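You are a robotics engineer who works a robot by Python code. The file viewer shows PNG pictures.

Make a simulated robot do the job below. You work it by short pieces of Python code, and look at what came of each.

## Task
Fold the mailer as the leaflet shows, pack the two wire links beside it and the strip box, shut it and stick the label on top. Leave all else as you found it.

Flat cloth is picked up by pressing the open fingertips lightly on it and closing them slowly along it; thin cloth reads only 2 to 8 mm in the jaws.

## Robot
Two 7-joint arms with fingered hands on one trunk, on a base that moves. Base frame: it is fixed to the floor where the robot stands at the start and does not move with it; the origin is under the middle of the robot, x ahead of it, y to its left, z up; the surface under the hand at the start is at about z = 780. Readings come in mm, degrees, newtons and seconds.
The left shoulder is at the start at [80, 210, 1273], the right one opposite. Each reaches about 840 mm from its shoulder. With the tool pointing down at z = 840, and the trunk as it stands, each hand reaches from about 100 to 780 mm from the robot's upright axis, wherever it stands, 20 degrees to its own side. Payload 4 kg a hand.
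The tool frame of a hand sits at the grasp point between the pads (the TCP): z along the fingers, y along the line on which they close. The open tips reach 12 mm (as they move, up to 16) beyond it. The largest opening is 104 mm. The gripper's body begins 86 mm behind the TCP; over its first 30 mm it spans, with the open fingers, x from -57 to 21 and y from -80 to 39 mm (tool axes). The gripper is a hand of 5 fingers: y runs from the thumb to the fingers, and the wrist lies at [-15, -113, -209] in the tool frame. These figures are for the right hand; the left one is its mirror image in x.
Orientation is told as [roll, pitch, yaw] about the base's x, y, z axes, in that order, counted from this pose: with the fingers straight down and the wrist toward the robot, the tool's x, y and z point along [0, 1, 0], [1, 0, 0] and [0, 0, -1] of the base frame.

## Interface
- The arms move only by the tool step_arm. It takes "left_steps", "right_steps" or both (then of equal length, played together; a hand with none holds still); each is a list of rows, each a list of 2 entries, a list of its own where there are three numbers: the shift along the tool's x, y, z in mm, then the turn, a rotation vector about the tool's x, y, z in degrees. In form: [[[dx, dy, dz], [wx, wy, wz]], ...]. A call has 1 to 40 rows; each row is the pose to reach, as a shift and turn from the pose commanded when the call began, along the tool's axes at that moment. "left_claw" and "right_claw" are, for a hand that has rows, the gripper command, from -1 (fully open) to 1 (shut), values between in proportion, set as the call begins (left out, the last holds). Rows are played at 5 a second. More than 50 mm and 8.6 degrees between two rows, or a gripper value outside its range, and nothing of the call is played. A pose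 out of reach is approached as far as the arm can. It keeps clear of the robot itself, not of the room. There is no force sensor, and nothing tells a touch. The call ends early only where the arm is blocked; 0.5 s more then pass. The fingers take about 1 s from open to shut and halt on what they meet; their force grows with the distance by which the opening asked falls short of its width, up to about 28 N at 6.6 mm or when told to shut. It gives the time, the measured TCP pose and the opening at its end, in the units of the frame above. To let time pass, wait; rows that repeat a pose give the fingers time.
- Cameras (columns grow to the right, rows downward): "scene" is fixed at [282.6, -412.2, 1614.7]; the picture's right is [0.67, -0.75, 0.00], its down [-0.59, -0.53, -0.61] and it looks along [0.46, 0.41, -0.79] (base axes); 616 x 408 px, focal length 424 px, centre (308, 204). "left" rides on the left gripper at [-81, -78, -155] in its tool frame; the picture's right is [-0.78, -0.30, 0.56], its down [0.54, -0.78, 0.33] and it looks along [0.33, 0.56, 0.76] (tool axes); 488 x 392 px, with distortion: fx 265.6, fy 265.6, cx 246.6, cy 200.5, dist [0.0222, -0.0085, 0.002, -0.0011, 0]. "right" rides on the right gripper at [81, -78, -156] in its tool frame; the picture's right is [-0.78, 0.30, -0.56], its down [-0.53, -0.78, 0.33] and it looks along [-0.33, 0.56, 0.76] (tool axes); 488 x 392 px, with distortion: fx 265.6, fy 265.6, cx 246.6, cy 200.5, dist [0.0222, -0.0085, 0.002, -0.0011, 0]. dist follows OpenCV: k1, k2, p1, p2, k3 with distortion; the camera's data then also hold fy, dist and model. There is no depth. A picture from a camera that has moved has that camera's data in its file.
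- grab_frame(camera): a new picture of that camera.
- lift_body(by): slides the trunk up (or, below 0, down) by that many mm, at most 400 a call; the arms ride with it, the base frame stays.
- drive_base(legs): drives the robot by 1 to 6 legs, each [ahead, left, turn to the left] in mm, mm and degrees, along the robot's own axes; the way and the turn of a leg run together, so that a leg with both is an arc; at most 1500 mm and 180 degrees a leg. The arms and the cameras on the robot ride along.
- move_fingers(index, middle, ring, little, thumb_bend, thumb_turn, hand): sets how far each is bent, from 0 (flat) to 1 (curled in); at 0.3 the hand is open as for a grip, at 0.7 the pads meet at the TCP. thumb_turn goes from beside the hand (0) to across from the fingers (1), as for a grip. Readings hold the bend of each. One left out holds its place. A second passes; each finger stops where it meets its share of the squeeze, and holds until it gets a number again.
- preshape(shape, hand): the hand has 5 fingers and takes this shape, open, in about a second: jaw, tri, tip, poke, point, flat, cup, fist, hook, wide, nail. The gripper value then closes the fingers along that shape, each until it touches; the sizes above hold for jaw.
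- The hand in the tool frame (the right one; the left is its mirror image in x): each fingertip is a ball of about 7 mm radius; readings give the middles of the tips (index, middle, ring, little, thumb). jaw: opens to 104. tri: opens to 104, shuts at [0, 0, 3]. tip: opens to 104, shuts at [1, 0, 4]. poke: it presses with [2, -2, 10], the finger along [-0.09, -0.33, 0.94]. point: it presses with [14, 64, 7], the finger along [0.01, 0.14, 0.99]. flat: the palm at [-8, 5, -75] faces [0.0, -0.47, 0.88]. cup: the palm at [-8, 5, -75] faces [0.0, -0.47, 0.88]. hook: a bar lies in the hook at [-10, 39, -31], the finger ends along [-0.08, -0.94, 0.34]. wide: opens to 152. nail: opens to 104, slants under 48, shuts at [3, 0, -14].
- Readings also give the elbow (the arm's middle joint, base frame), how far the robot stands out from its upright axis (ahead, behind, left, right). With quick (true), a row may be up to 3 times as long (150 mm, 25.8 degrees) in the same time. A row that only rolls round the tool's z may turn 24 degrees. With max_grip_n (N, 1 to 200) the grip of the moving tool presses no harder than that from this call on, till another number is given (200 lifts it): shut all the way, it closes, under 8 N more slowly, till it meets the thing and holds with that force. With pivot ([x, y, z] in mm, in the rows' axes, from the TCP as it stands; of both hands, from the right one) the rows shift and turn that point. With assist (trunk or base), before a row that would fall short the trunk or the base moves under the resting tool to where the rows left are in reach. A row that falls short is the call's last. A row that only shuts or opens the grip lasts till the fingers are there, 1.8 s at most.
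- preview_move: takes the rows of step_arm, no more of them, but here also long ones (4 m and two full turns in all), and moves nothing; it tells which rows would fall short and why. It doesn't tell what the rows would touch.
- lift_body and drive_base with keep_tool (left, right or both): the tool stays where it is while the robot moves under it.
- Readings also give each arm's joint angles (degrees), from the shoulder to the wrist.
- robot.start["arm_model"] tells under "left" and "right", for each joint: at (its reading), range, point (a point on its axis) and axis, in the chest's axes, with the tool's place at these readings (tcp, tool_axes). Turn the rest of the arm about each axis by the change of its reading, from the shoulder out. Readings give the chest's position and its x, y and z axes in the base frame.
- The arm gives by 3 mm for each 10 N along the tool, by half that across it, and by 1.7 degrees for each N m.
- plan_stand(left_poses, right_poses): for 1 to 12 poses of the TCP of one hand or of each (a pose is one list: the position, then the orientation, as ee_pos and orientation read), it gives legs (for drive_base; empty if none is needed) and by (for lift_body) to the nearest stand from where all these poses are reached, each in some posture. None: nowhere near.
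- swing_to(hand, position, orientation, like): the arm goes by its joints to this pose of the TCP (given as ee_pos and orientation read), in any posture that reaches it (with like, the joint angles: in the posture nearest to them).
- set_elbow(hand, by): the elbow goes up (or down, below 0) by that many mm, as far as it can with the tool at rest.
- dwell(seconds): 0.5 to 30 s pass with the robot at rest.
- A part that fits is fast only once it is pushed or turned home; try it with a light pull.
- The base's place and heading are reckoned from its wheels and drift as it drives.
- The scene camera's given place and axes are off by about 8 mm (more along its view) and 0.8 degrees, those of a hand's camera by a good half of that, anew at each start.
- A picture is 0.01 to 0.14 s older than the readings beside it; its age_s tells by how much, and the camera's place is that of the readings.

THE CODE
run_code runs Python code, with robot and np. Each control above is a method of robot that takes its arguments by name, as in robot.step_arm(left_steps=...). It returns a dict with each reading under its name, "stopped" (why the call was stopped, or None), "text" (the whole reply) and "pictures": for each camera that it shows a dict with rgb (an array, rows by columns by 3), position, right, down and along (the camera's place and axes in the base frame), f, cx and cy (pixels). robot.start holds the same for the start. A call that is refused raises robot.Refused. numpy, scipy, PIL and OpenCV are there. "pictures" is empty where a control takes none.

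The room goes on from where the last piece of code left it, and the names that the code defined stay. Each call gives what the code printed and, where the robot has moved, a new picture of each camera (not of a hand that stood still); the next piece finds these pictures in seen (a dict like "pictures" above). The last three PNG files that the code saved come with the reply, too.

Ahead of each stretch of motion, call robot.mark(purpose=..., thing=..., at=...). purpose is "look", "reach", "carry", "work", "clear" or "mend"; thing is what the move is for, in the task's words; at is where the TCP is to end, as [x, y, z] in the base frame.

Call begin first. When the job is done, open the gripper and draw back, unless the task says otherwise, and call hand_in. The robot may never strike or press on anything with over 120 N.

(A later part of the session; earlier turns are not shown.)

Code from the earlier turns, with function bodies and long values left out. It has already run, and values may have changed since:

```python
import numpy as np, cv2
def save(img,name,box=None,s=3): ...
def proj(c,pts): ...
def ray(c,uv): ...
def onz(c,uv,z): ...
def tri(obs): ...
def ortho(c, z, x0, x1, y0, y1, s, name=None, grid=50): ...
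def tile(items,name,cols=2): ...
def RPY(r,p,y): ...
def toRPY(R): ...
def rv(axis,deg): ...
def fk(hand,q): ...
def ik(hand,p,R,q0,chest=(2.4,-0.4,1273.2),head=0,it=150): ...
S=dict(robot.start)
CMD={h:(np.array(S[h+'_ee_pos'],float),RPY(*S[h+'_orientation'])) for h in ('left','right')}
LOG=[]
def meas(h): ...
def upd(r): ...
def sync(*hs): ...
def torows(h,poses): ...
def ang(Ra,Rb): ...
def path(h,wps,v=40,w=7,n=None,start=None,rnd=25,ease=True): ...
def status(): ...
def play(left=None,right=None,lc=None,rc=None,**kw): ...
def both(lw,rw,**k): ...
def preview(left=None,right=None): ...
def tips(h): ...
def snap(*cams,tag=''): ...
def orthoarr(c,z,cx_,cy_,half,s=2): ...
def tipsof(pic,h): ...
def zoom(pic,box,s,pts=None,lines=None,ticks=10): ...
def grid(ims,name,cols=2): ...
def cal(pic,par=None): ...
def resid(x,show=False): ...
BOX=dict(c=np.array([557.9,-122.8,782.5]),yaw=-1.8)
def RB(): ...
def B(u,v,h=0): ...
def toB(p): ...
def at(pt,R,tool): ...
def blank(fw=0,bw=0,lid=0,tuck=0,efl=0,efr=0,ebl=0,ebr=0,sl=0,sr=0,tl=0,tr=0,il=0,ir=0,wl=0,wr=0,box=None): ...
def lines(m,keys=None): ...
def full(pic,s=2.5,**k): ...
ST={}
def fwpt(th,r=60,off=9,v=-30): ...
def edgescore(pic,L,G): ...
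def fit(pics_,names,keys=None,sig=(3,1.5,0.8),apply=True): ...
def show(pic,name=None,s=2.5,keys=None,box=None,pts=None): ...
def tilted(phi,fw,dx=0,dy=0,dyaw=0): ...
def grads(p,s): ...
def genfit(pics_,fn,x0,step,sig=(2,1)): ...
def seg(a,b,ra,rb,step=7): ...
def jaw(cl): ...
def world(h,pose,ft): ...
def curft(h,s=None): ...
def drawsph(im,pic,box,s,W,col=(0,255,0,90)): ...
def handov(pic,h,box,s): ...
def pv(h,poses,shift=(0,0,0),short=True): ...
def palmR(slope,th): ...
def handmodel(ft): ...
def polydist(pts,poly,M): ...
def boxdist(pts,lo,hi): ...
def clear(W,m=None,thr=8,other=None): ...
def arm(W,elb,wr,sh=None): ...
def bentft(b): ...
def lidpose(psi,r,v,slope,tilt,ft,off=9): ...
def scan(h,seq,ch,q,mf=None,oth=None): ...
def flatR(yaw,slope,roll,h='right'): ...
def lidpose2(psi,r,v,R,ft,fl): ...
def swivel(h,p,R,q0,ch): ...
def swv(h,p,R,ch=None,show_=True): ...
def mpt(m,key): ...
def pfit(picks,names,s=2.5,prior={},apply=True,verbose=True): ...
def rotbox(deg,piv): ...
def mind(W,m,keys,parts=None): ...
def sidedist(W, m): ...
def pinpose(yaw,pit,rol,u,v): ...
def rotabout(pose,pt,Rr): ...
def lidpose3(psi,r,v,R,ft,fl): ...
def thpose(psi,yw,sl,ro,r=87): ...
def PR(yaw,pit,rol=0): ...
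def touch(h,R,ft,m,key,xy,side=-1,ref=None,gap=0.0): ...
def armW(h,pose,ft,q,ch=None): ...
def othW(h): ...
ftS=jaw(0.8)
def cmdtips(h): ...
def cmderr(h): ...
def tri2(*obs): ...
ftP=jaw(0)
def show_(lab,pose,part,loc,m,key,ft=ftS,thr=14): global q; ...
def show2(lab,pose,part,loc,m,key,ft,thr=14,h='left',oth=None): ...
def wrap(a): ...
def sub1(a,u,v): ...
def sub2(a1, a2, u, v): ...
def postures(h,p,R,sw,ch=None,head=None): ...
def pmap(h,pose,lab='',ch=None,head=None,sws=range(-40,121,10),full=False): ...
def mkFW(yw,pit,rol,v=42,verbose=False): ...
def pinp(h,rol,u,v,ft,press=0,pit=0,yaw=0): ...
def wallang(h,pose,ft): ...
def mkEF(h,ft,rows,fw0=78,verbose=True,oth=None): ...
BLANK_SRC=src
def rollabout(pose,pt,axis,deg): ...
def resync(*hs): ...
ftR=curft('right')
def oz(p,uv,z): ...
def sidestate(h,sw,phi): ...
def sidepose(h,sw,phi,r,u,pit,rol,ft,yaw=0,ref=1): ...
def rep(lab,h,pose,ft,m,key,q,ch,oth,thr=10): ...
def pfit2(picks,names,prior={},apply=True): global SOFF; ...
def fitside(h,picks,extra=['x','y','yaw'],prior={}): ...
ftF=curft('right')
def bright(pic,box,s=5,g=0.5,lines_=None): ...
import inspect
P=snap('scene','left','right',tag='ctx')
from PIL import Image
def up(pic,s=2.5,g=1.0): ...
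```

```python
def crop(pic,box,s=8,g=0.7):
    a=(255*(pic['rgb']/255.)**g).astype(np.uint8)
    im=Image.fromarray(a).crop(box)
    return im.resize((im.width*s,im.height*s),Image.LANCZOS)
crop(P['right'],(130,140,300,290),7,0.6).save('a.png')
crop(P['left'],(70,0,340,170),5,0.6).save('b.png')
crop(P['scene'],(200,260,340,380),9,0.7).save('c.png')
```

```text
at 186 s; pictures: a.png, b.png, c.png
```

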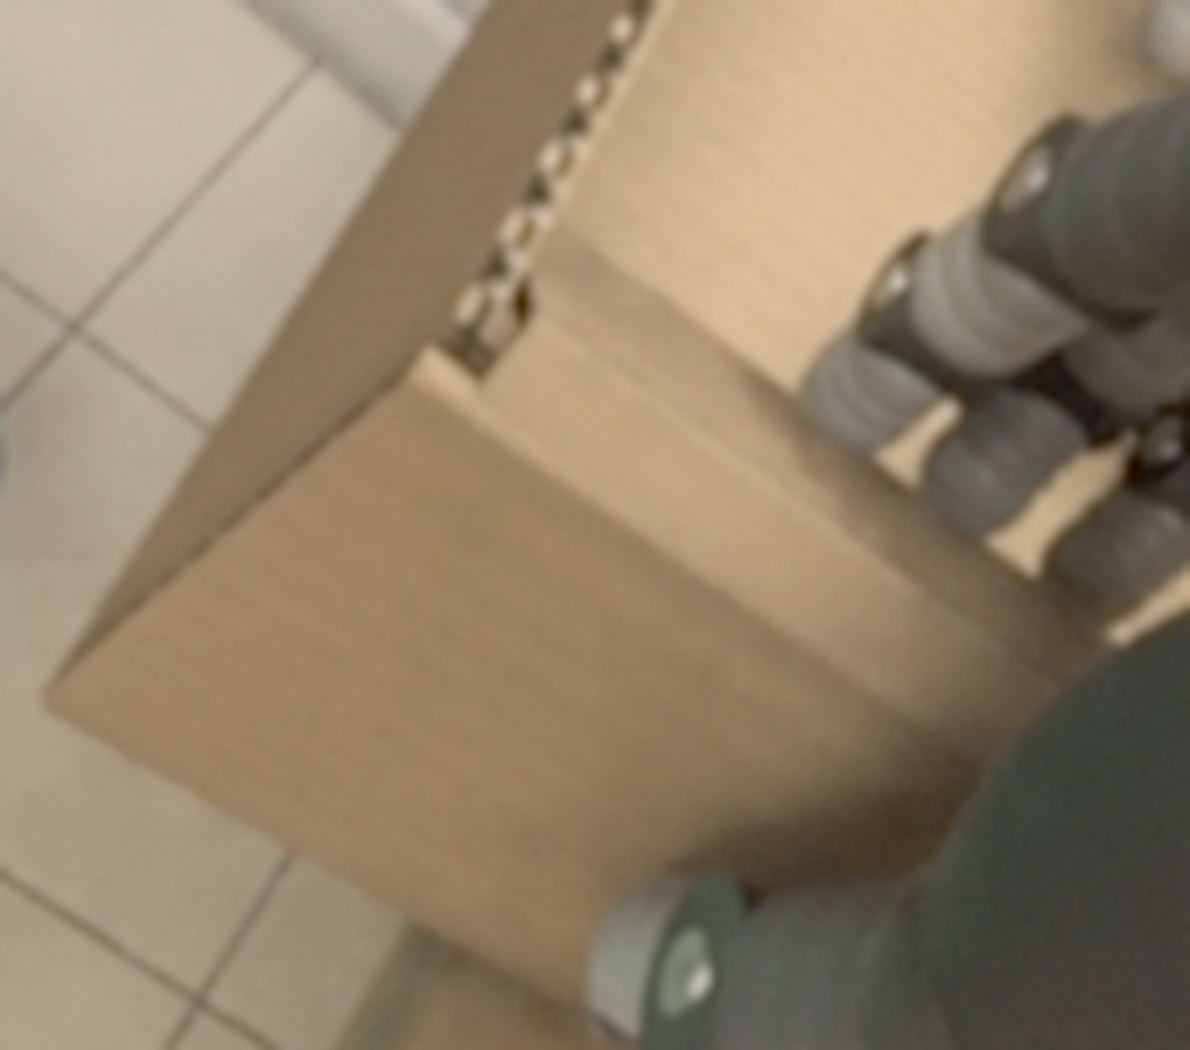

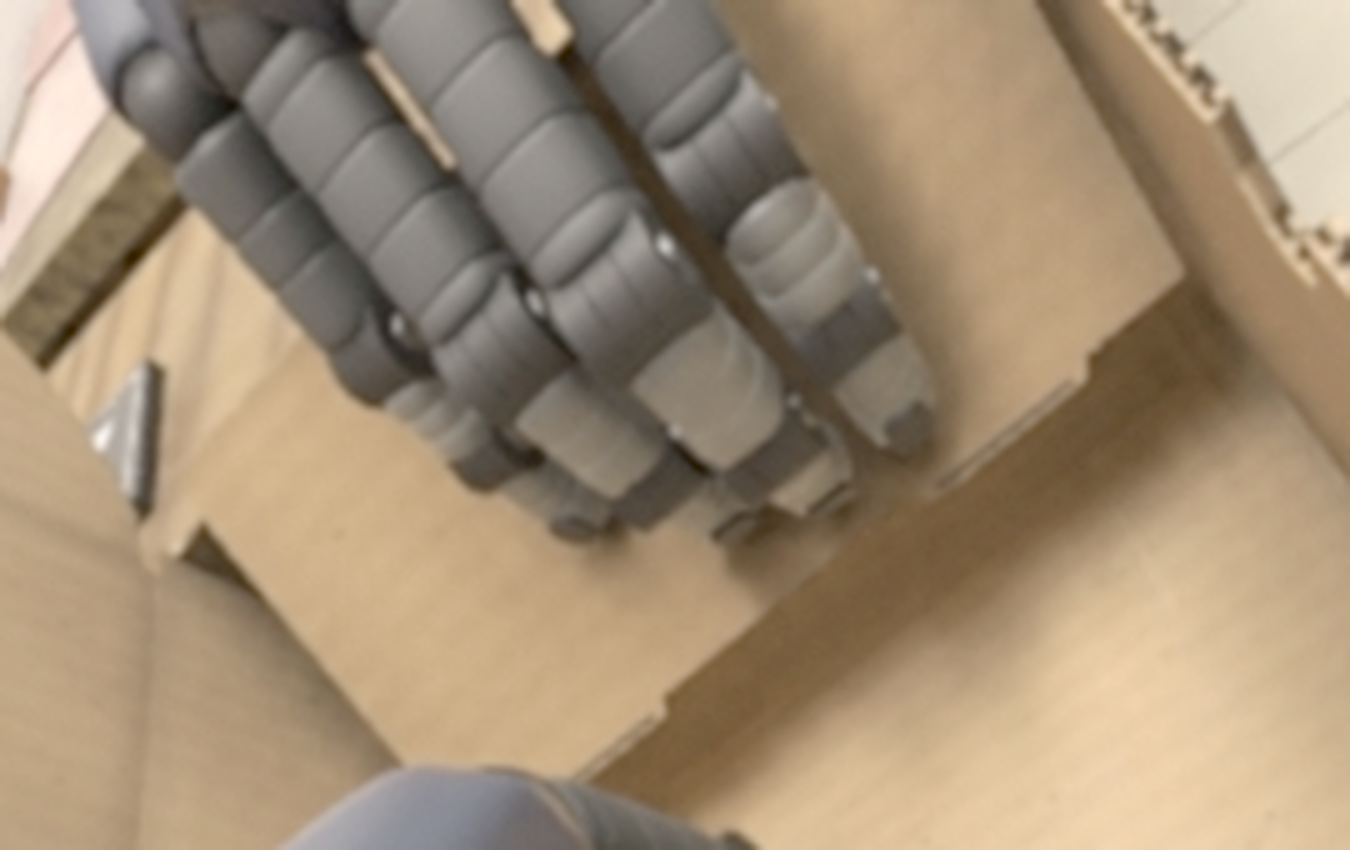

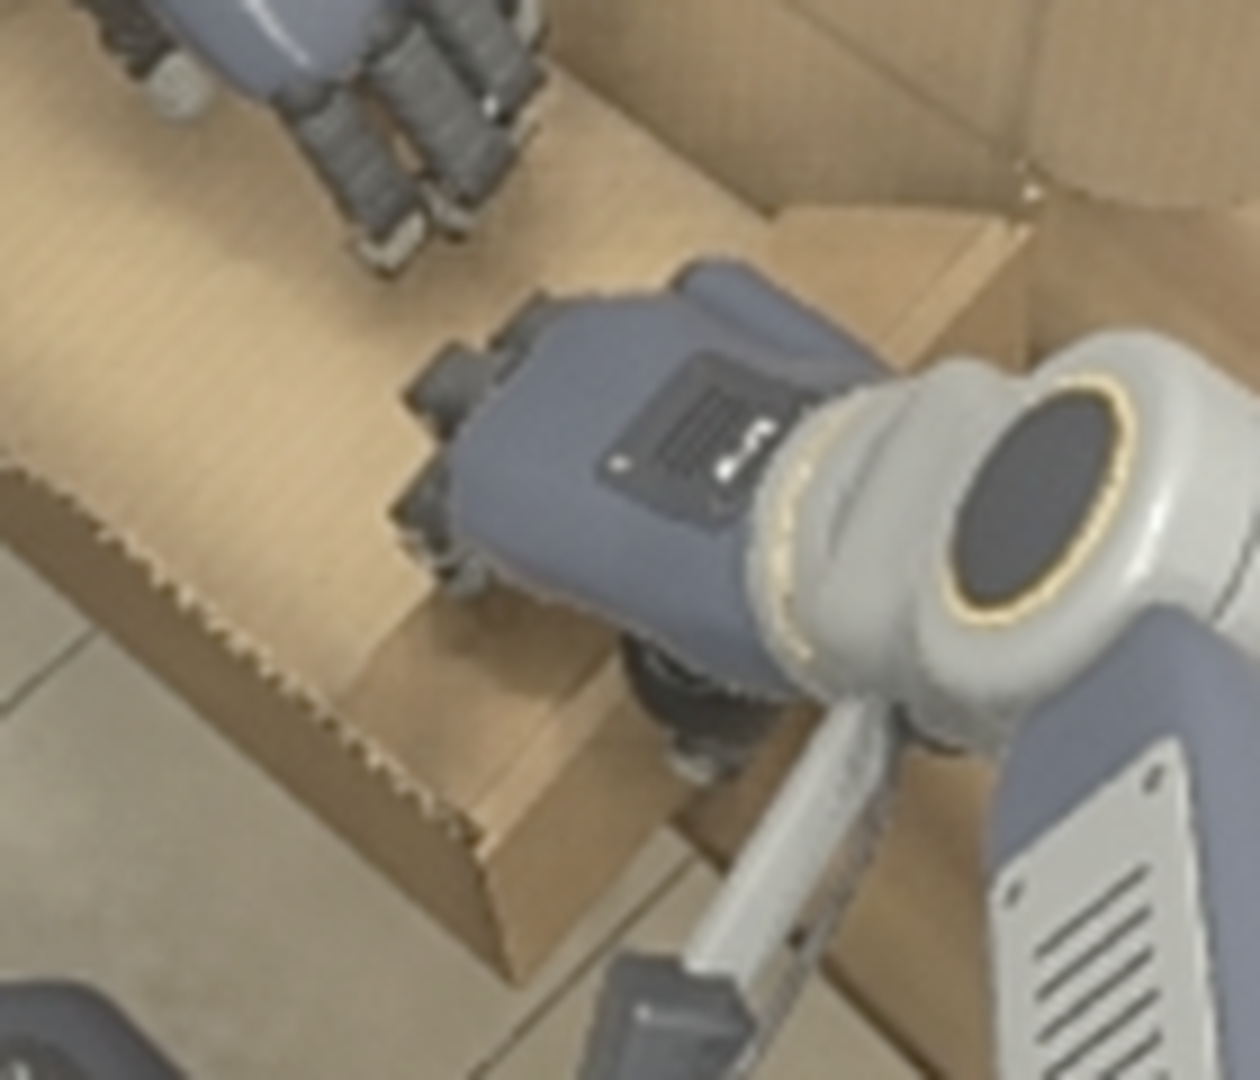

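```python
crop(LOG[143],(80,0,340,190),5,0.5).save('a.png')
crop(LOG[146],(80,0,340,190),5,0.4).save('b.png')
crop(LOG[142],(200,250,340,380),9,0.6).save('c.png')
```

```text
at 186 s; pictures: a.png, b.png, c.png
```

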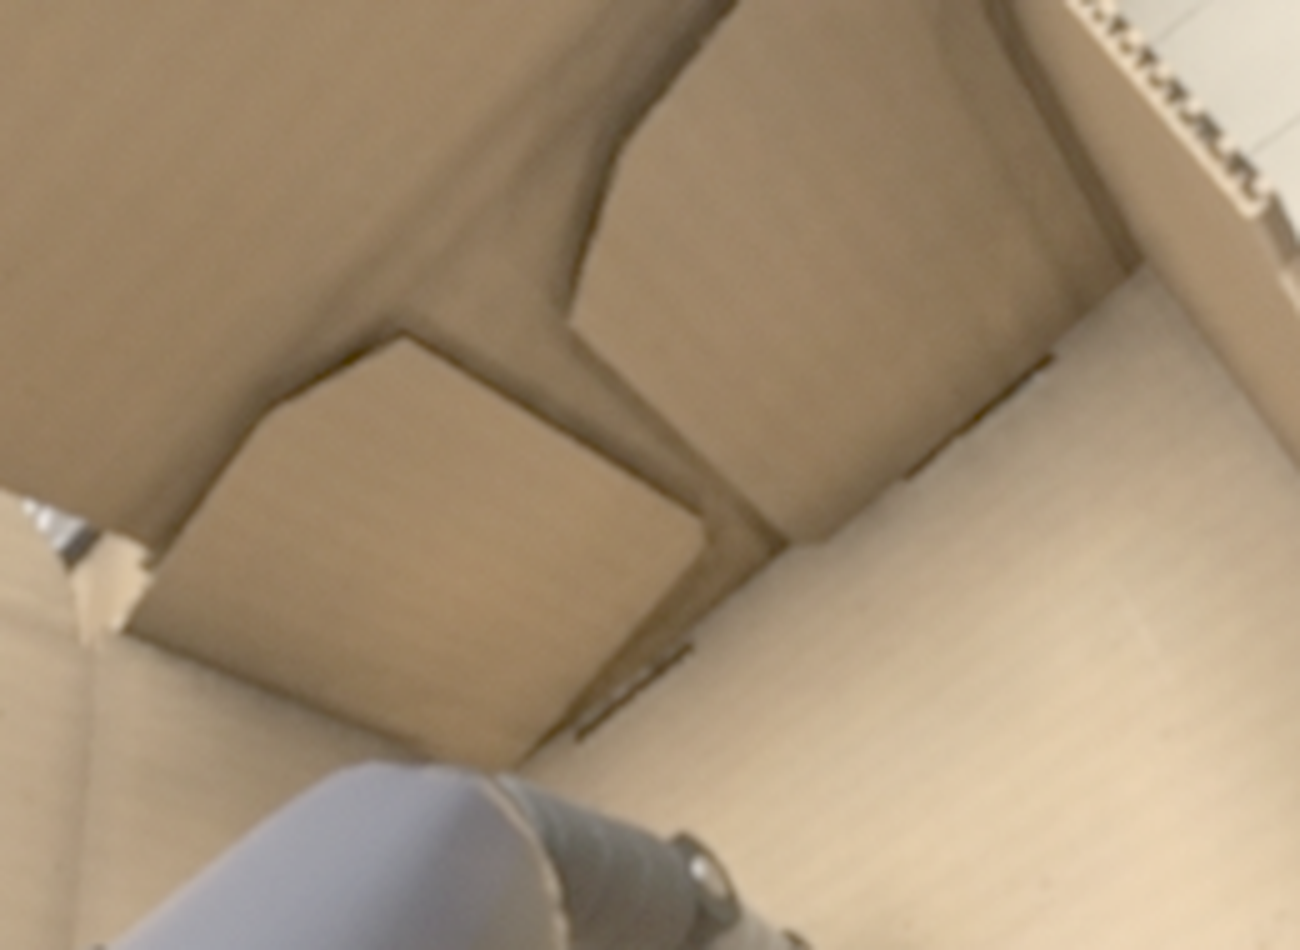

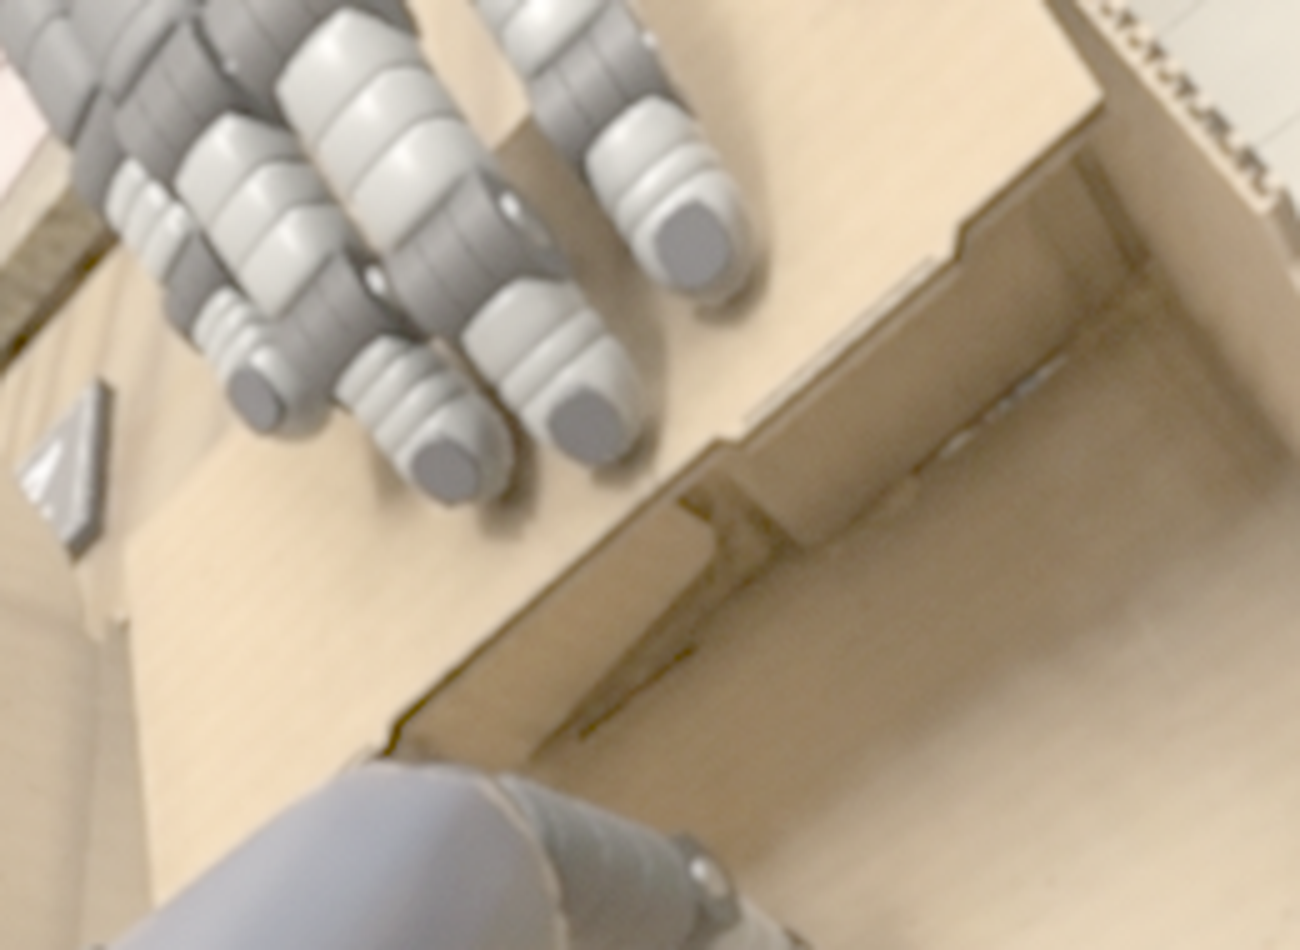

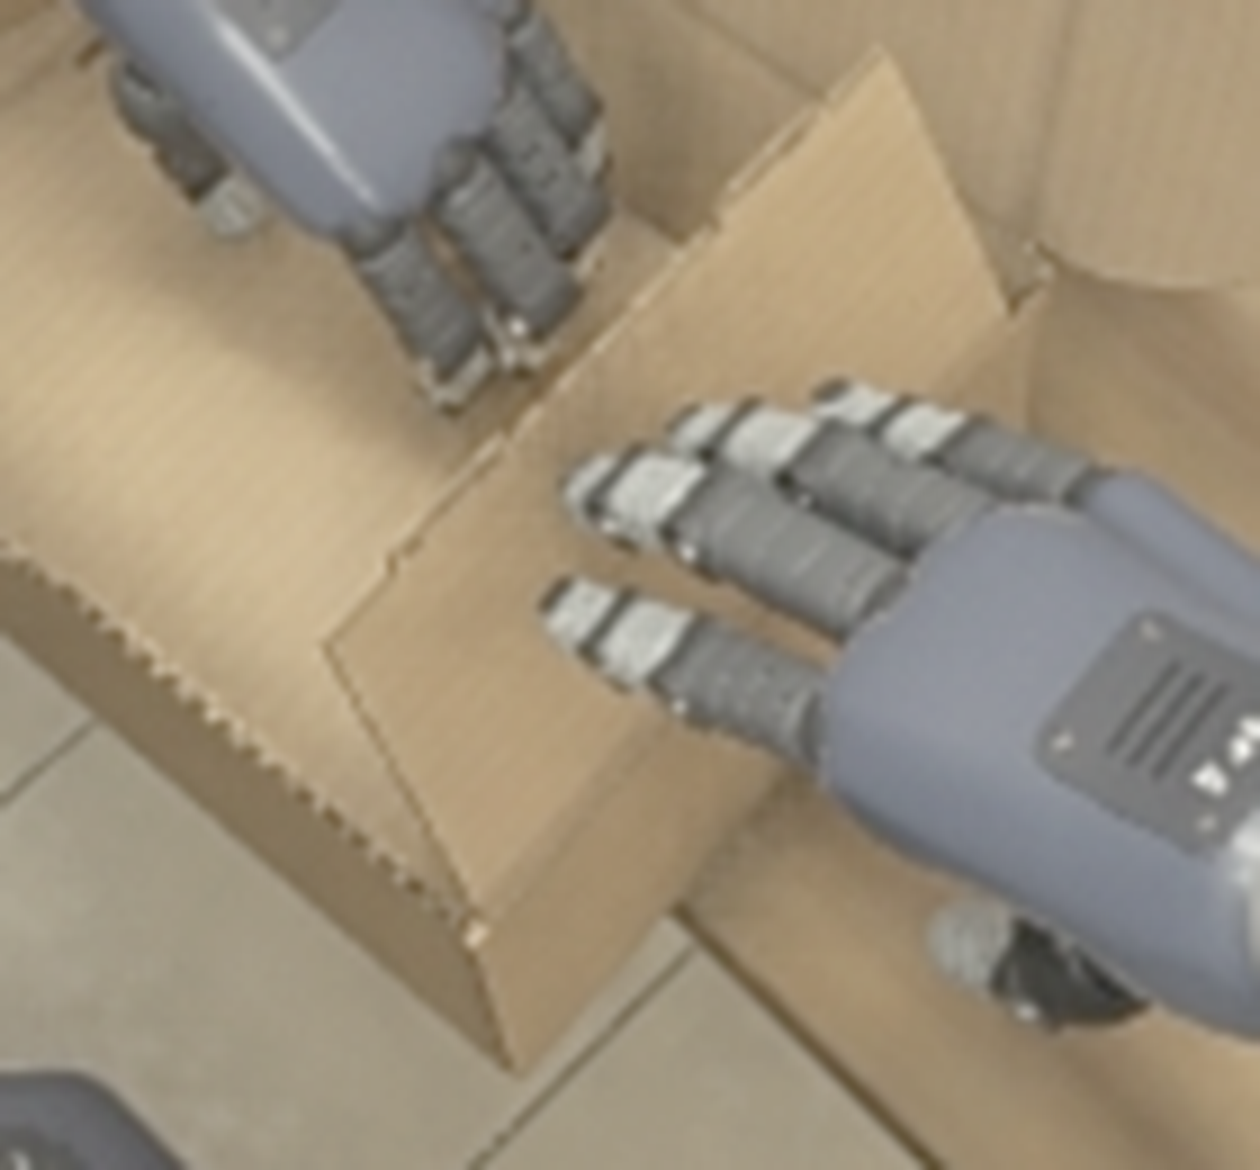

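```python
for i in (144,147,150,156,159,162):
    s=LOG[i]['S'];print(LOG[i]['tag'],s['right_ee_pos'],s['right_orientation'],s['right_fingertips'],s['left_ee_pos'])
print('cmd',np.round(CMD['right'][0],1),toRPY(CMD['right'][1]))
def onu(pic,uv,u):
    pc=cal(pic);o=np.array(pc['position']);d=ray(pc,np.array(uv,float));d=d[1] if isinstance(d,tuple) else d
    d=np.array(d).reshape(-1)[-3:]
    ob=toB(o);db=d@RB();t=(u-ob[0])/db[0];return ob+t*db
pr_=P['right']
print(toB(cal(pr_)['position']))
for n,uv,u in (('wall bot',(45,700),-87.5),('wall top',(420,360),-87.5),('wall top in',(432,345),-87.5),('strip0',(480,395),-83),('strip1',(535,315),-83),('fw top end',(462,330),-87)):
    print(n,np.round(onu(pr_,np.array(uv)/7+[130,140]-np.array([.5,.5]),u),1))
print('tips',np.round([toB(t) for t in tips('right')],1))
```

```text
sr90 [451.3, -244.6, 910.4] [0.0, -14.1, 93.5] [[9.0, 80.6, -10.0], [-10.5, 96.4, -10.3], [-31.3, 86.0, -12.7], [-47.3, 67.0, -27.2], [2.4, -11.6, 2.8]] [494.9, -11.7, 795.0]
sr103 [452.7, -178.1, 850.2] [-0.2, -11.6, 92.6] [[9.0, 86.0, -13.6], [-10.7, 91.4, -6.5], [-30.8, 84.8, -12.3], [-47.3, 67.0, -27.2], [2.6, -13.4, 3.4]] [497.0, -13.1, 793.7]
sr pinch [451.7, -158.6, 831.3] [-0.4, -4.2, 93.1] [[5.9, 49.8, 3.5], [-11.1, 52.0, 4.8], [-27.7, 47.3, -0.2], [-43.1, 46.6, -14.5], [-0.2, -39.1, 4.0]] [493.1, 7.7, 795.3]
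sr pinch3 [451.4, -158.7, 830.9] [-1.0, -3.4, 94.5] [[6.0, 45.5, 3.7], [-11.3, 45.5, 3.9], [-28.2, 40.8, 0.3], [-47.5, 28.6, -10.1], [3.1, -19.7, 6.0]] [494.7, 4.8, 795.4]
sr pinch4 [452.6, -157.3, 826.4] [-2.7, -3.5, 94.7] [[6.3, 44.5, 3.2], [-11.4, 45.4, 3.5], [-27.4, 40.7, 0.2], [-48.3, 29.4, -9.9], [3.1, -19.7, 6.0]] [491.1, 5.3, 793.4]
sr eased [452.5, -158.0, 829.2] [-1.2, -3.8, 94.7] [[6.3, 44.5, 3.2], [-12.5, 45.7, 4.0], [-27.4, 40.7, 0.2], [-48.8, 27.6, -10.3], [3.1, -19.7, 6.0]] [492.7, 7.3, 796.6]
cmd [ 453.6 -162.2  823.5] [-0.   -3.   92.86]
[-105.46 -207.91  191.63]
wall bot [ -87.5 -141.9   13.9]
wall top [ -87.5 -140.1   92.4]
wall top in [ -87.5 -139.3   93.4]
strip0 [ -83.  -139.6   92.2]
strip1 [ -83.  -134.    95.2]
fw top end [ -87.  -139.6   96.9]
tips [[ -35.5  -78.8   46.3]
 [ -16.8  -77.    46. ]
 [  -1.8  -81.8   49.8]
 [  19.8  -94.9   59.8]
 [ -30.2 -142.6   39.3]]
at 186 s; pictures: none, as the robot has not moved
```

```python
def side(*ims):
    W=sum(i.width for i in ims);H=max(i.height for i in ims);o=Image.new('RGB',(W,H));x=0
    for i in ims: o.paste(i,(x,0));x+=i.width
    return o
side(*[crop(LOG[i],(130,150,380,350),3,0.5) for i in (156,159)]).save('a.png')
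side(*[crop(LOG[i],(235,265,325,375),8,0.55) for i in (154,157)]).save('b.png')
side(*[crop(LOG[i],(80,20,330,190),3,0.55) for i in (155,158)]).save('c.png')
W=world('right',meas('right'),curft('right'))
for k,v in W.items(): print(k,np.round([np.r_[toB(x[:3]),x[3]] for x in v[::max(1,len(v)//6)]]).tolist())
```

```text
index [[-39.0, -102.0, 111.0, 10.0], [-38.0, -91.0, 100.0, 9.0], [-38.0, -81.0, 89.0, 9.0], [-38.0, -76.0, 84.0, 8.0], [-37.0, -77.0, 69.0, 8.0], [-36.0, -78.0, 54.0, 7.0]]
middle [[-20.0, -99.0, 109.0, 10.0], [-20.0, -86.0, 99.0, 9.0], [-19.0, -72.0, 90.0, 9.0], [-19.0, -65.0, 85.0, 8.0], [-18.0, -70.0, 70.0, 8.0], [-17.0, -75.0, 54.0, 7.0]]
ring [[-2.0, -101.0, 111.0, 10.0], [-2.0, -89.0, 101.0, 9.0], [-2.0, -77.0, 91.0, 9.0], [-3.0, -72.0, 86.0, 8.0], [-2.0, -76.0, 72.0, 8.0], [-2.0, -80.0, 57.0, 7.0]]
little [[16.0, -108.0, 115.0, 10.0], [17.0, -104.0, 109.0, 9.0], [17.0, -99.0, 102.0, 9.0], [17.0, -95.0, 96.0, 9.0], [18.0, -90.0, 90.0, 8.0], [18.0, -90.0, 90.0, 8.0], [18.0, -91.0, 82.0, 8.0], [19.0, -93.0, 75.0, 8.0], [19.0, -94.0, 67.0, 7.0], [20.0, -95.0, 60.0, 7.0]]
thumb [[-33.0, -153.0, 133.0, 17.0], [-32.0, -155.0, 117.0, 16.0], [-32.0, -158.0, 102.0, 14.0], [-31.0, -160.0, 87.0, 13.0], [-31.0, -158.0, 80.0, 11.0], [-31.0, -153.0, 66.0, 10.0], [-30.0, -148.0, 53.0, 9.0], [-30.0, -143.0, 39.0, 8.0]]
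palm [[-37.0, -107.0, 123.0, 16.0], [-29.0, -150.0, 150.0, 20.0], [-21.0, -125.0, 135.0, 18.0], [-18.0, -170.0, 166.0, 24.0], [-10.0, -143.0, 147.0, 19.0], [9.0, -111.0, 128.0, 17.0], [-4.0, -156.0, 156.0, 21.0]]
wrist [[-14.0, -188.0, 177.0, 33.0], [-14.0, -192.0, 182.0, 33.0], [-14.0, -197.0, 188.0, 34.0], [-14.0, -201.0, 193.0, 34.0], [-13.0, -206.0, 198.0, 34.0], [-13.0, -211.0, 204.0, 35.0], [-13.0, -215.0, 209.0, 35.0], [-13.0, -220.0, 214.0, 36.0], [-13.0, -225.0, 220.0, 36.0], [-13.0, -249.0, 248.0, 48.0], [-13.0, -250.0, 249.0, 48.0]]
cam [[-38.0, -212.0, 206.0, 8.0], [-46.0, -213.0, 206.0, 8.0], [-53.0, -214.0, 205.0, 8.0], [-60.0, -214.0, 205.0, 8.0], [-67.0, -215.0, 205.0, 8.0], [-74.0, -216.0, 204.0, 8.0], [-82.0, -216.0, 204.0, 8.0], [-89.0, -217.0, 204.0, 8.0], [-96.0, -218.0, 204.0, 8.0], [-103.0, -218.0, 203.0, 8.0], [-111.0, -218.0, 201.0, 21.0]]
at 186 s; pictures: a.png, b.png, c.png
```

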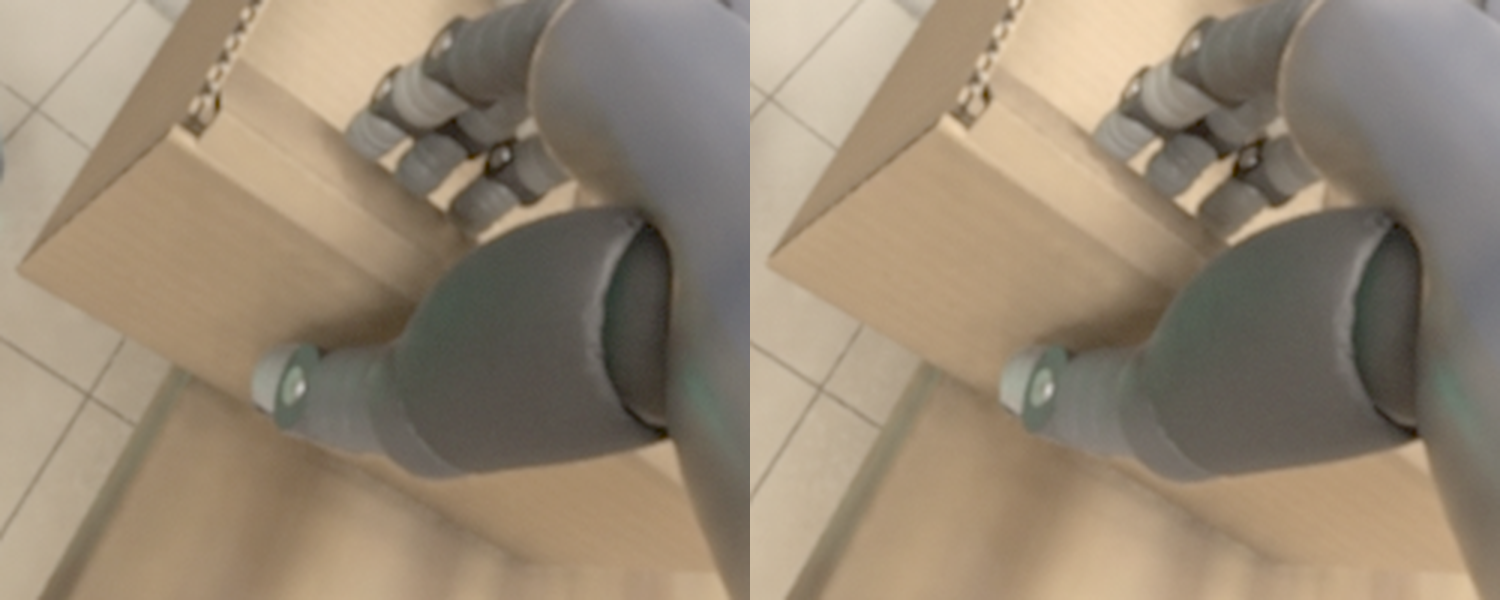

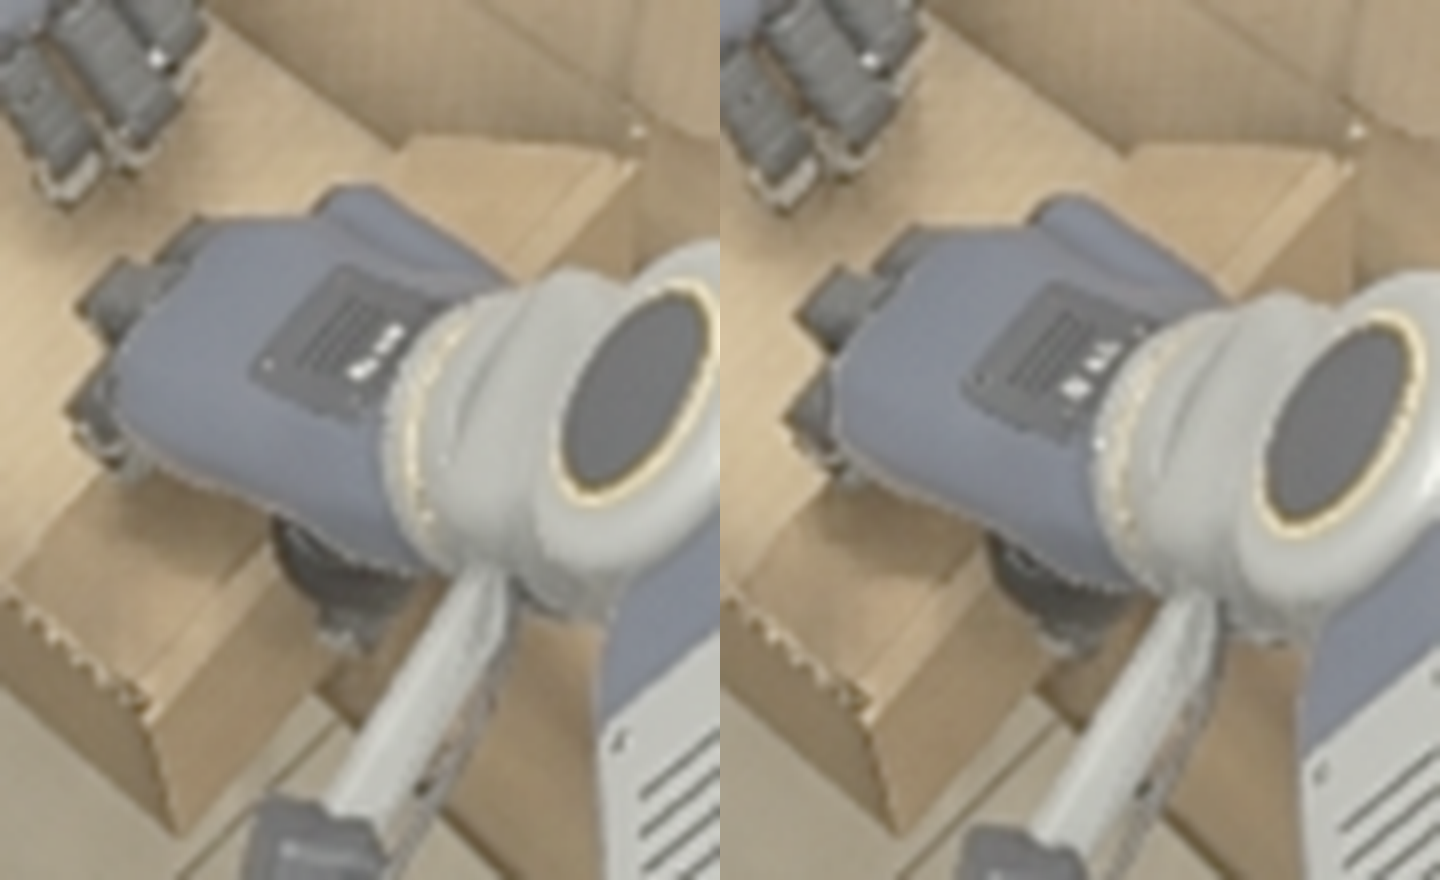

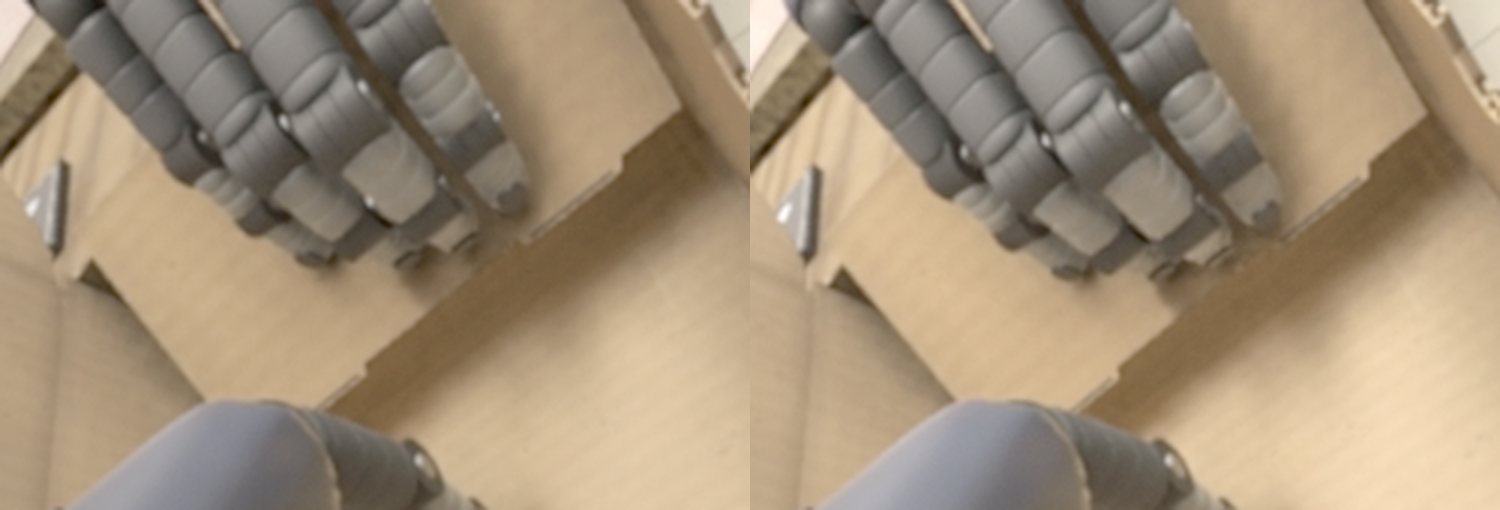

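```python
last=None
for i,p in enumerate(LOG):
    s=p['S']
    for h in ('right','left'):
        if h+'_bend' in s:
            key=(h,tuple(s[h+'_bend']))
            if p['cam']=='scene' or i==138: print(i,p['tag'],h,s.get(h+'_shape'),s[h+'_bend'],s[h+'_fingertips'][0],s[h+'_fingertips'][4]) if i>85 and h=='right' or i<8 else None
print(ftF,ftR,ftS,ftP)
print(S['text'][:1500] if 'text' in S else '')
```

```text
0 start right jaw [0.3, 0.3, 0.3, 0.3, 0.3, 0.97] [5.8, 57.8, 2.9] [-0.7, -58.9, 2.0]
0 start left jaw [0.3, 0.3, 0.3, 0.3, 0.3, 0.97] [-6.1, 57.5, 2.4] [0.1, -59.6, 2.5]
4 above right flat [0.0, 0.0, 0.0, 0.02, 0.32, 0.0] [11.5, 95.7, -25.0] [41.9, 56.5, -46.5]
4 above left jaw [0.65, 0.64, 0.64, 0.65, 0.61, 1.0] [-5.4, 13.9, 4.4] [-0.7, -20.5, 2.3]
7  right flat [0.0, 0.0, 0.0, 0.02, 0.32, 0.0] [11.5, 95.7, -25.0] [41.9, 56.5, -46.5]
7  left jaw [0.71, 0.71, 0.71, 0.71, 0.75, 1.0] [-6.4, -0.7, 2.3] [1.6, 6.2, -1.6]
87 fw set2 right jaw [0.5, 0.5, 0.5, 0.5, 0.5, 1.0] [6.4, 32.9, 3.9] [1.0, -34.5, 3.1]
90 fw pulled right jaw [0.5, 0.51, 0.5, 0.5, 0.5, 1.0] [5.2, 34.3, 3.7] [0.5, -33.9, 3.0]
93 efl over right jaw [0.37, 0.54, 0.5, 0.5, 0.47, 1.0] [6.0, 51.2, 3.5] [-0.8, -39.3, 3.2]
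96 backed off right jaw [0.5, 0.5, 0.5, 0.5, 0.5, 1.0] [6.3, 34.0, 4.8] [-0.1, -34.3, 3.5]
99 propped right jaw [0.5, 0.5, 0.5, 0.5, 0.5, 1.0] [6.3, 33.3, 3.9] [-0.9, -34.1, 3.1]
102 efl half right jaw [0.5, 0.5, 0.5, 0.5, 0.5, 1.0] [6.3, 33.3, 3.9] [0.3, -33.7, 3.6]
105 efl over right jaw [0.5, 0.5, 0.5, 0.5, 0.5, 1.0] [6.3, 33.3, 3.9] [0.3, -33.7, 3.6]
108 ebl start right jaw [0.5, 0.5, 0.5, 0.5, 0.5, 1.0] [6.3, 33.9, 4.5] [0.3, -33.7, 3.6]
111 ebl half right jaw [0.5, 0.5, 0.5, 0.5, 0.5, 1.0] [5.8, 33.5, 4.0] [0.3, -33.7, 3.6]
114 ebl over right jaw [0.5, 0.5, 0.5, 0.5, 0.5, 1.0] [5.8, 33.5, 4.0] [0.3, -33.7, 3.6]
117 swapped right jaw [0.5, 0.5, 0.5, 0.5, 0.5, 1.0] [5.8, 33.5, 4.0] [0.3, -33.7, 3.6]
120 efr half right fingers [0.11, 0.65, 0.66, 0.66, 0.66, 1.0] [5.6, 84.9, -13.8] [2.9, -13.6, 3.1]
123 efr over right fingers [0.06, 0.65, 0.66, 0.66, 0.66, 1.0] [19.2, 88.7, -17.3] [2.9, -13.6, 3.1]
126 dragged right fingers [0.06, 0.65, 0.66, 0.66, 0.66, 1.0] [24.1, 87.5, -16.5] [2.9, -13.6, 3.1]
129 pre pinch right fingers [0.05, 0.65, 0.66, 0.66, 0.66, 1.0] [23.2, 87.7, -16.6] [2.9, -13.6, 3.1]
132 slid right fingers [0.04, 0.65, 0.66, 0.66, 0.66, 1.0] [24.4, 88.2, -17.3] [2.9, -13.6, 3.1]
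135 hover pin right fingers [0.04, 0.65, 0.66, 0.66, 0.66, 1.0] [24.4, 88.2, -17.3] [2.9, -13.6, 3.1]
138 beside flap right fingers [0.13, 0.11, 0.12, 0.13, 0.37, 1.0] [10.8, 81.6, -10.3] [3.1, -12.1, 1.9]
139 sr30 right fingers [0.13, 0.11, 0.13, 0.13, 0.37, 1.0] [9.0, 80.6, -10.0] [1.8, -13.5, 3.6]
142 sr90 right fingers [0.13, 0.08, 0.1, 0.13, 0.36, 1.0] [9.0, 80.6, -10.0] [2.4, -11.6, 2.8]
145 sr103 right fingers [0.09, 0.11, 0.11, 0.13, 0.37, 1.0] [9.0, 86.0, -13.6] [2.6, -13.4, 3.4]
148 sr pinch right jaw [0.37, 0.35, 0.4, 0.42, 0.41, 0.99] [5.9, 49.8, 3.5] [-0.2, -39.1, 4.0]
151 sr pinch2 right jaw [0.37, 0.35, 0.4, 0.42, 0.41, 0.99] [5.9, 49.8, 3.5] [-0.2, -39.1, 4.0]
154 sr pinch3 right fingers [0.4, 0.4, 0.44, 0.52, 0.68, 0.99] [6.0, 45.5, 3.7] [3.1, -19.7, 6.0]
157 sr pinch4 right fingers [0.4, 0.41, 0.45, 0.52, 0.67, 0.99] [6.3, 44.5, 3.2] [3.1, -19.7, 6.0]
160 sr eased right fingers [0.41, 0.41, 0.45, 0.52, 0.67, 1.0] [6.3, 44.5, 3.2] [3.1, -19.7, 6.0]
163 ctx right fingers [0.41, 0.41, 0.45, 0.52, 0.67, 1.0] [6.3, 44.5, 3.2] [3.1, -19.7, 6.0]
[[  9.   80.6 -10. ]
 [-10.5  96.4 -10.3]
 [-31.3  86.  -12.7]
 [-47.3  67.  -27.2]
 [  2.4 -11.6   2.8]] [[  9.   85.  -13. ]
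 [-10.7  13.7   4.7]
 [-27.6  13.6   0.1]
 [-42.7  14.4 -12. ]
 [  2.9 -13.6   3.1]] [[  6.   12.2   3.9]
 [-11.   12.2   4. ]
 [-27.1  13.2   0. ]
 [-42.1  14.7 -12.7]
 [  0.  -13.2   2.9]] [[  6.   33.    3.5]
 [-11.   33.    4. ]
 [-27.5  34.    0. ]
 [-42.5  33.5 -15.5]
 [  0.  -34.    2.5]]
clock: 186.3
left_ee_pos: [492.7, 7.3, 796.6]
left_orientation: [0.5, -0.4, -83.3]
left_finger_gap: 52.8
left_shape: jaw
left_bend: [0.5, 0.5, 0.5, 0.5, 0.5, 0.99]
left_fingertips: [[-6.1, 33.3, 3.8], [10.9, 33.6, 4.3], [27.0, 34.3, 0.1], [43.3, 36.0, -11.8], [-2.1, -33.4, 3.1]]
left_joint angles: [-31.9, 5.1, 15.6, 96.4, 32.7, -85.4, -65.6]
left_elbow: [211.8, 201.7, 922.5]
right_ee_pos: [452.5, -158.0, 829.2]
right_orientation: [-1.2, -3.8, 94.7]
right_finger_gap: 50.4
right_shape: fingers
right_bend: [0.41, 0.41, 0.45, 0.52, 0.67, 1.0]
right_fingertips: [[6.3, 44.5, 3.2], [-12.5, 45.7, 4.0], [-27.4, 40.7, 0.2], [-48.8, 27.6, -10.3], [3.1, -19.7, 6.0]]
right_joint angles: [72.5, 71.8, -121.7, 105.1, 105.2, -45.9, -76.4]
right_elbow: [283.7, -489.6, 1140.7]
right joints allow a turn about the tool's z of: [20.0, -190.0]
trunk travel left (down, up): [-603.0, 237.0]
robot x, y, heading: [126.9, 2.0, 0.3]
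stands out: [426.0, 270.0, 299.0, 558.0]
chest position: [131.1, -1.5, 1224.7]
chest axes: [[1.0, 0.0057, -0.0003], [-0.0057, 1.0, 0.0004], [0.0003, -0.0003, 1.0]]
at 186 s; pictures: none, as the robot has not moved
```

```python
pc=cal(P['right']);p,R=meas('right')
o=(np.array(pc['position'])-p)@R
def tray(uv): return ray(pc,np.array(uv)/2.5-.5)@R
print(o)
for nm,a,b in (('tip joint',(585,665),(570,738)),('mid',(648,668),(635,752)),('low end',(668,645),(690,772)),('belly',(735,578),(765,765)),('upper',(850,548),(880,735))):
    da,db=tray(a),tray(b);dm=(da+db)/np.linalg.norm(da+db);ha=np.arccos(da@dm)
    for x in (4,10,16):
        t=(x-o[0])/dm[0];print(nm,x,np.round(o+t*dm,1),'r %.1f'%(t*np.sin(ha)),end=' | ')
    print()
for uv in ((480,475),(660,590)):
    d=tray(uv)
    for z in (-45,-48): t=(z-o[2])/d[2];print('wall top edge',np.round(o+t*d,1))
```

```text
[  77.11  -72.35 -151.7 ]
tip joint 4 [  4.  -24.4  -5.7] r 8.6 | tip joint 10 [ 10.  -28.4 -17.7] r 7.9 | tip joint 16 [ 16.  -32.3 -29.7] r 7.2 | 
mid 4 [  4.  -29.1 -34.9] r 8.4 | mid 10 [ 10.  -32.7 -44.5] r 7.7 | mid 16 [ 16.  -36.2 -54. ] r 7.0 | 
low end 4 [  4.  -29.7 -47.4] r 11.7 | low end 10 [ 10.  -33.2 -55.9] r 10.7 | low end 16 [ 16.  -36.7 -64.5] r 9.8 | 
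belly 4 [  4.  -24.2 -65.1] r 15.9 | belly 10 [ 10.  -28.1 -72.2] r 14.6 | belly 16 [ 16.  -32.1 -79.3] r 13.3 | 
upper 4 [  4.  -22.7 -89.1] r 13.6 | upper 10 [ 10.  -26.8 -94.2] r 12.5 | upper 16 [ 16.  -30.9 -99.4] r 11.3 | 
wall top edge [ 58.2  -9.1 -45. ]
wall top edge [ 58.7 -10.8 -48. ]
wall top edge [ 14.2  -8.8 -45. ]
wall top edge [ 16.  -10.6 -48. ]
at 186 s; pictures: none, as the robot has not moved
```

```python
def onh(pic,uv,hh):
    pc=cal(pic);ob=toB(pc['position']);db=ray(pc,np.array(uv,float))@RB();return ob+db*(hh-ob[2])/db[2]
for i in (143,146):
    crop(LOG[i],(170,30,330,170),8,0.4).save('ab'[i==146]+'.png')
pic=LOG[143];print(toB(cal(pic)['position']))
for n,uv,hh in (('slotF a',(1055,358),1.5),('slotF b',(908,481),1.5),('slotB a',(695,651),1.5),('slotB b',(581,742),1.5),('wall bot1',(785,545),1.5),('wall bot2',(530,760),1.5),('ear far bot',(822,545),2),('ear far bot2',(800,548),2),('ear root',(1143,265),3),('cham start',(620,145),83),('cham end',(568,320),70),('EBR cham start',(268,410),92),('EBR cham end',(405,335),82),('EBR far bot',(708,540),15)):
    print(n,np.round(onh(pic,np.array(uv)/5+[80,0]-np.array([.5,.5]),hh),1))
```

```text
[-68.68  95.01 169.4 ]
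slotF a [ -62.8 -125.3    1.5]
slotF b [ -28.5 -124.1    1.5]
slotB a [  27.5 -124.1    1.5]
slotB b [  61.6 -124.     1.5]
wall bot1 [   0.3 -132.8    1.5]
wall bot2 [  76.8 -130.4    1.5]
ear far bot [  -7.5 -124.6    2. ]
ear far bot2 [  -2.8 -128.3    2. ]
ear root [ -83.4 -128.3    3. ]
cham start [ -29.2 -120.4   83. ]
cham end [  -4.9 -121.1   70. ]
EBR cham start [  41.5 -123.4   92. ]
EBR cham end [  19.2 -131.2   82. ]
EBR far bot [  10.2 -131.6   15. ]
at 186 s; pictures: a.png, b.png
```

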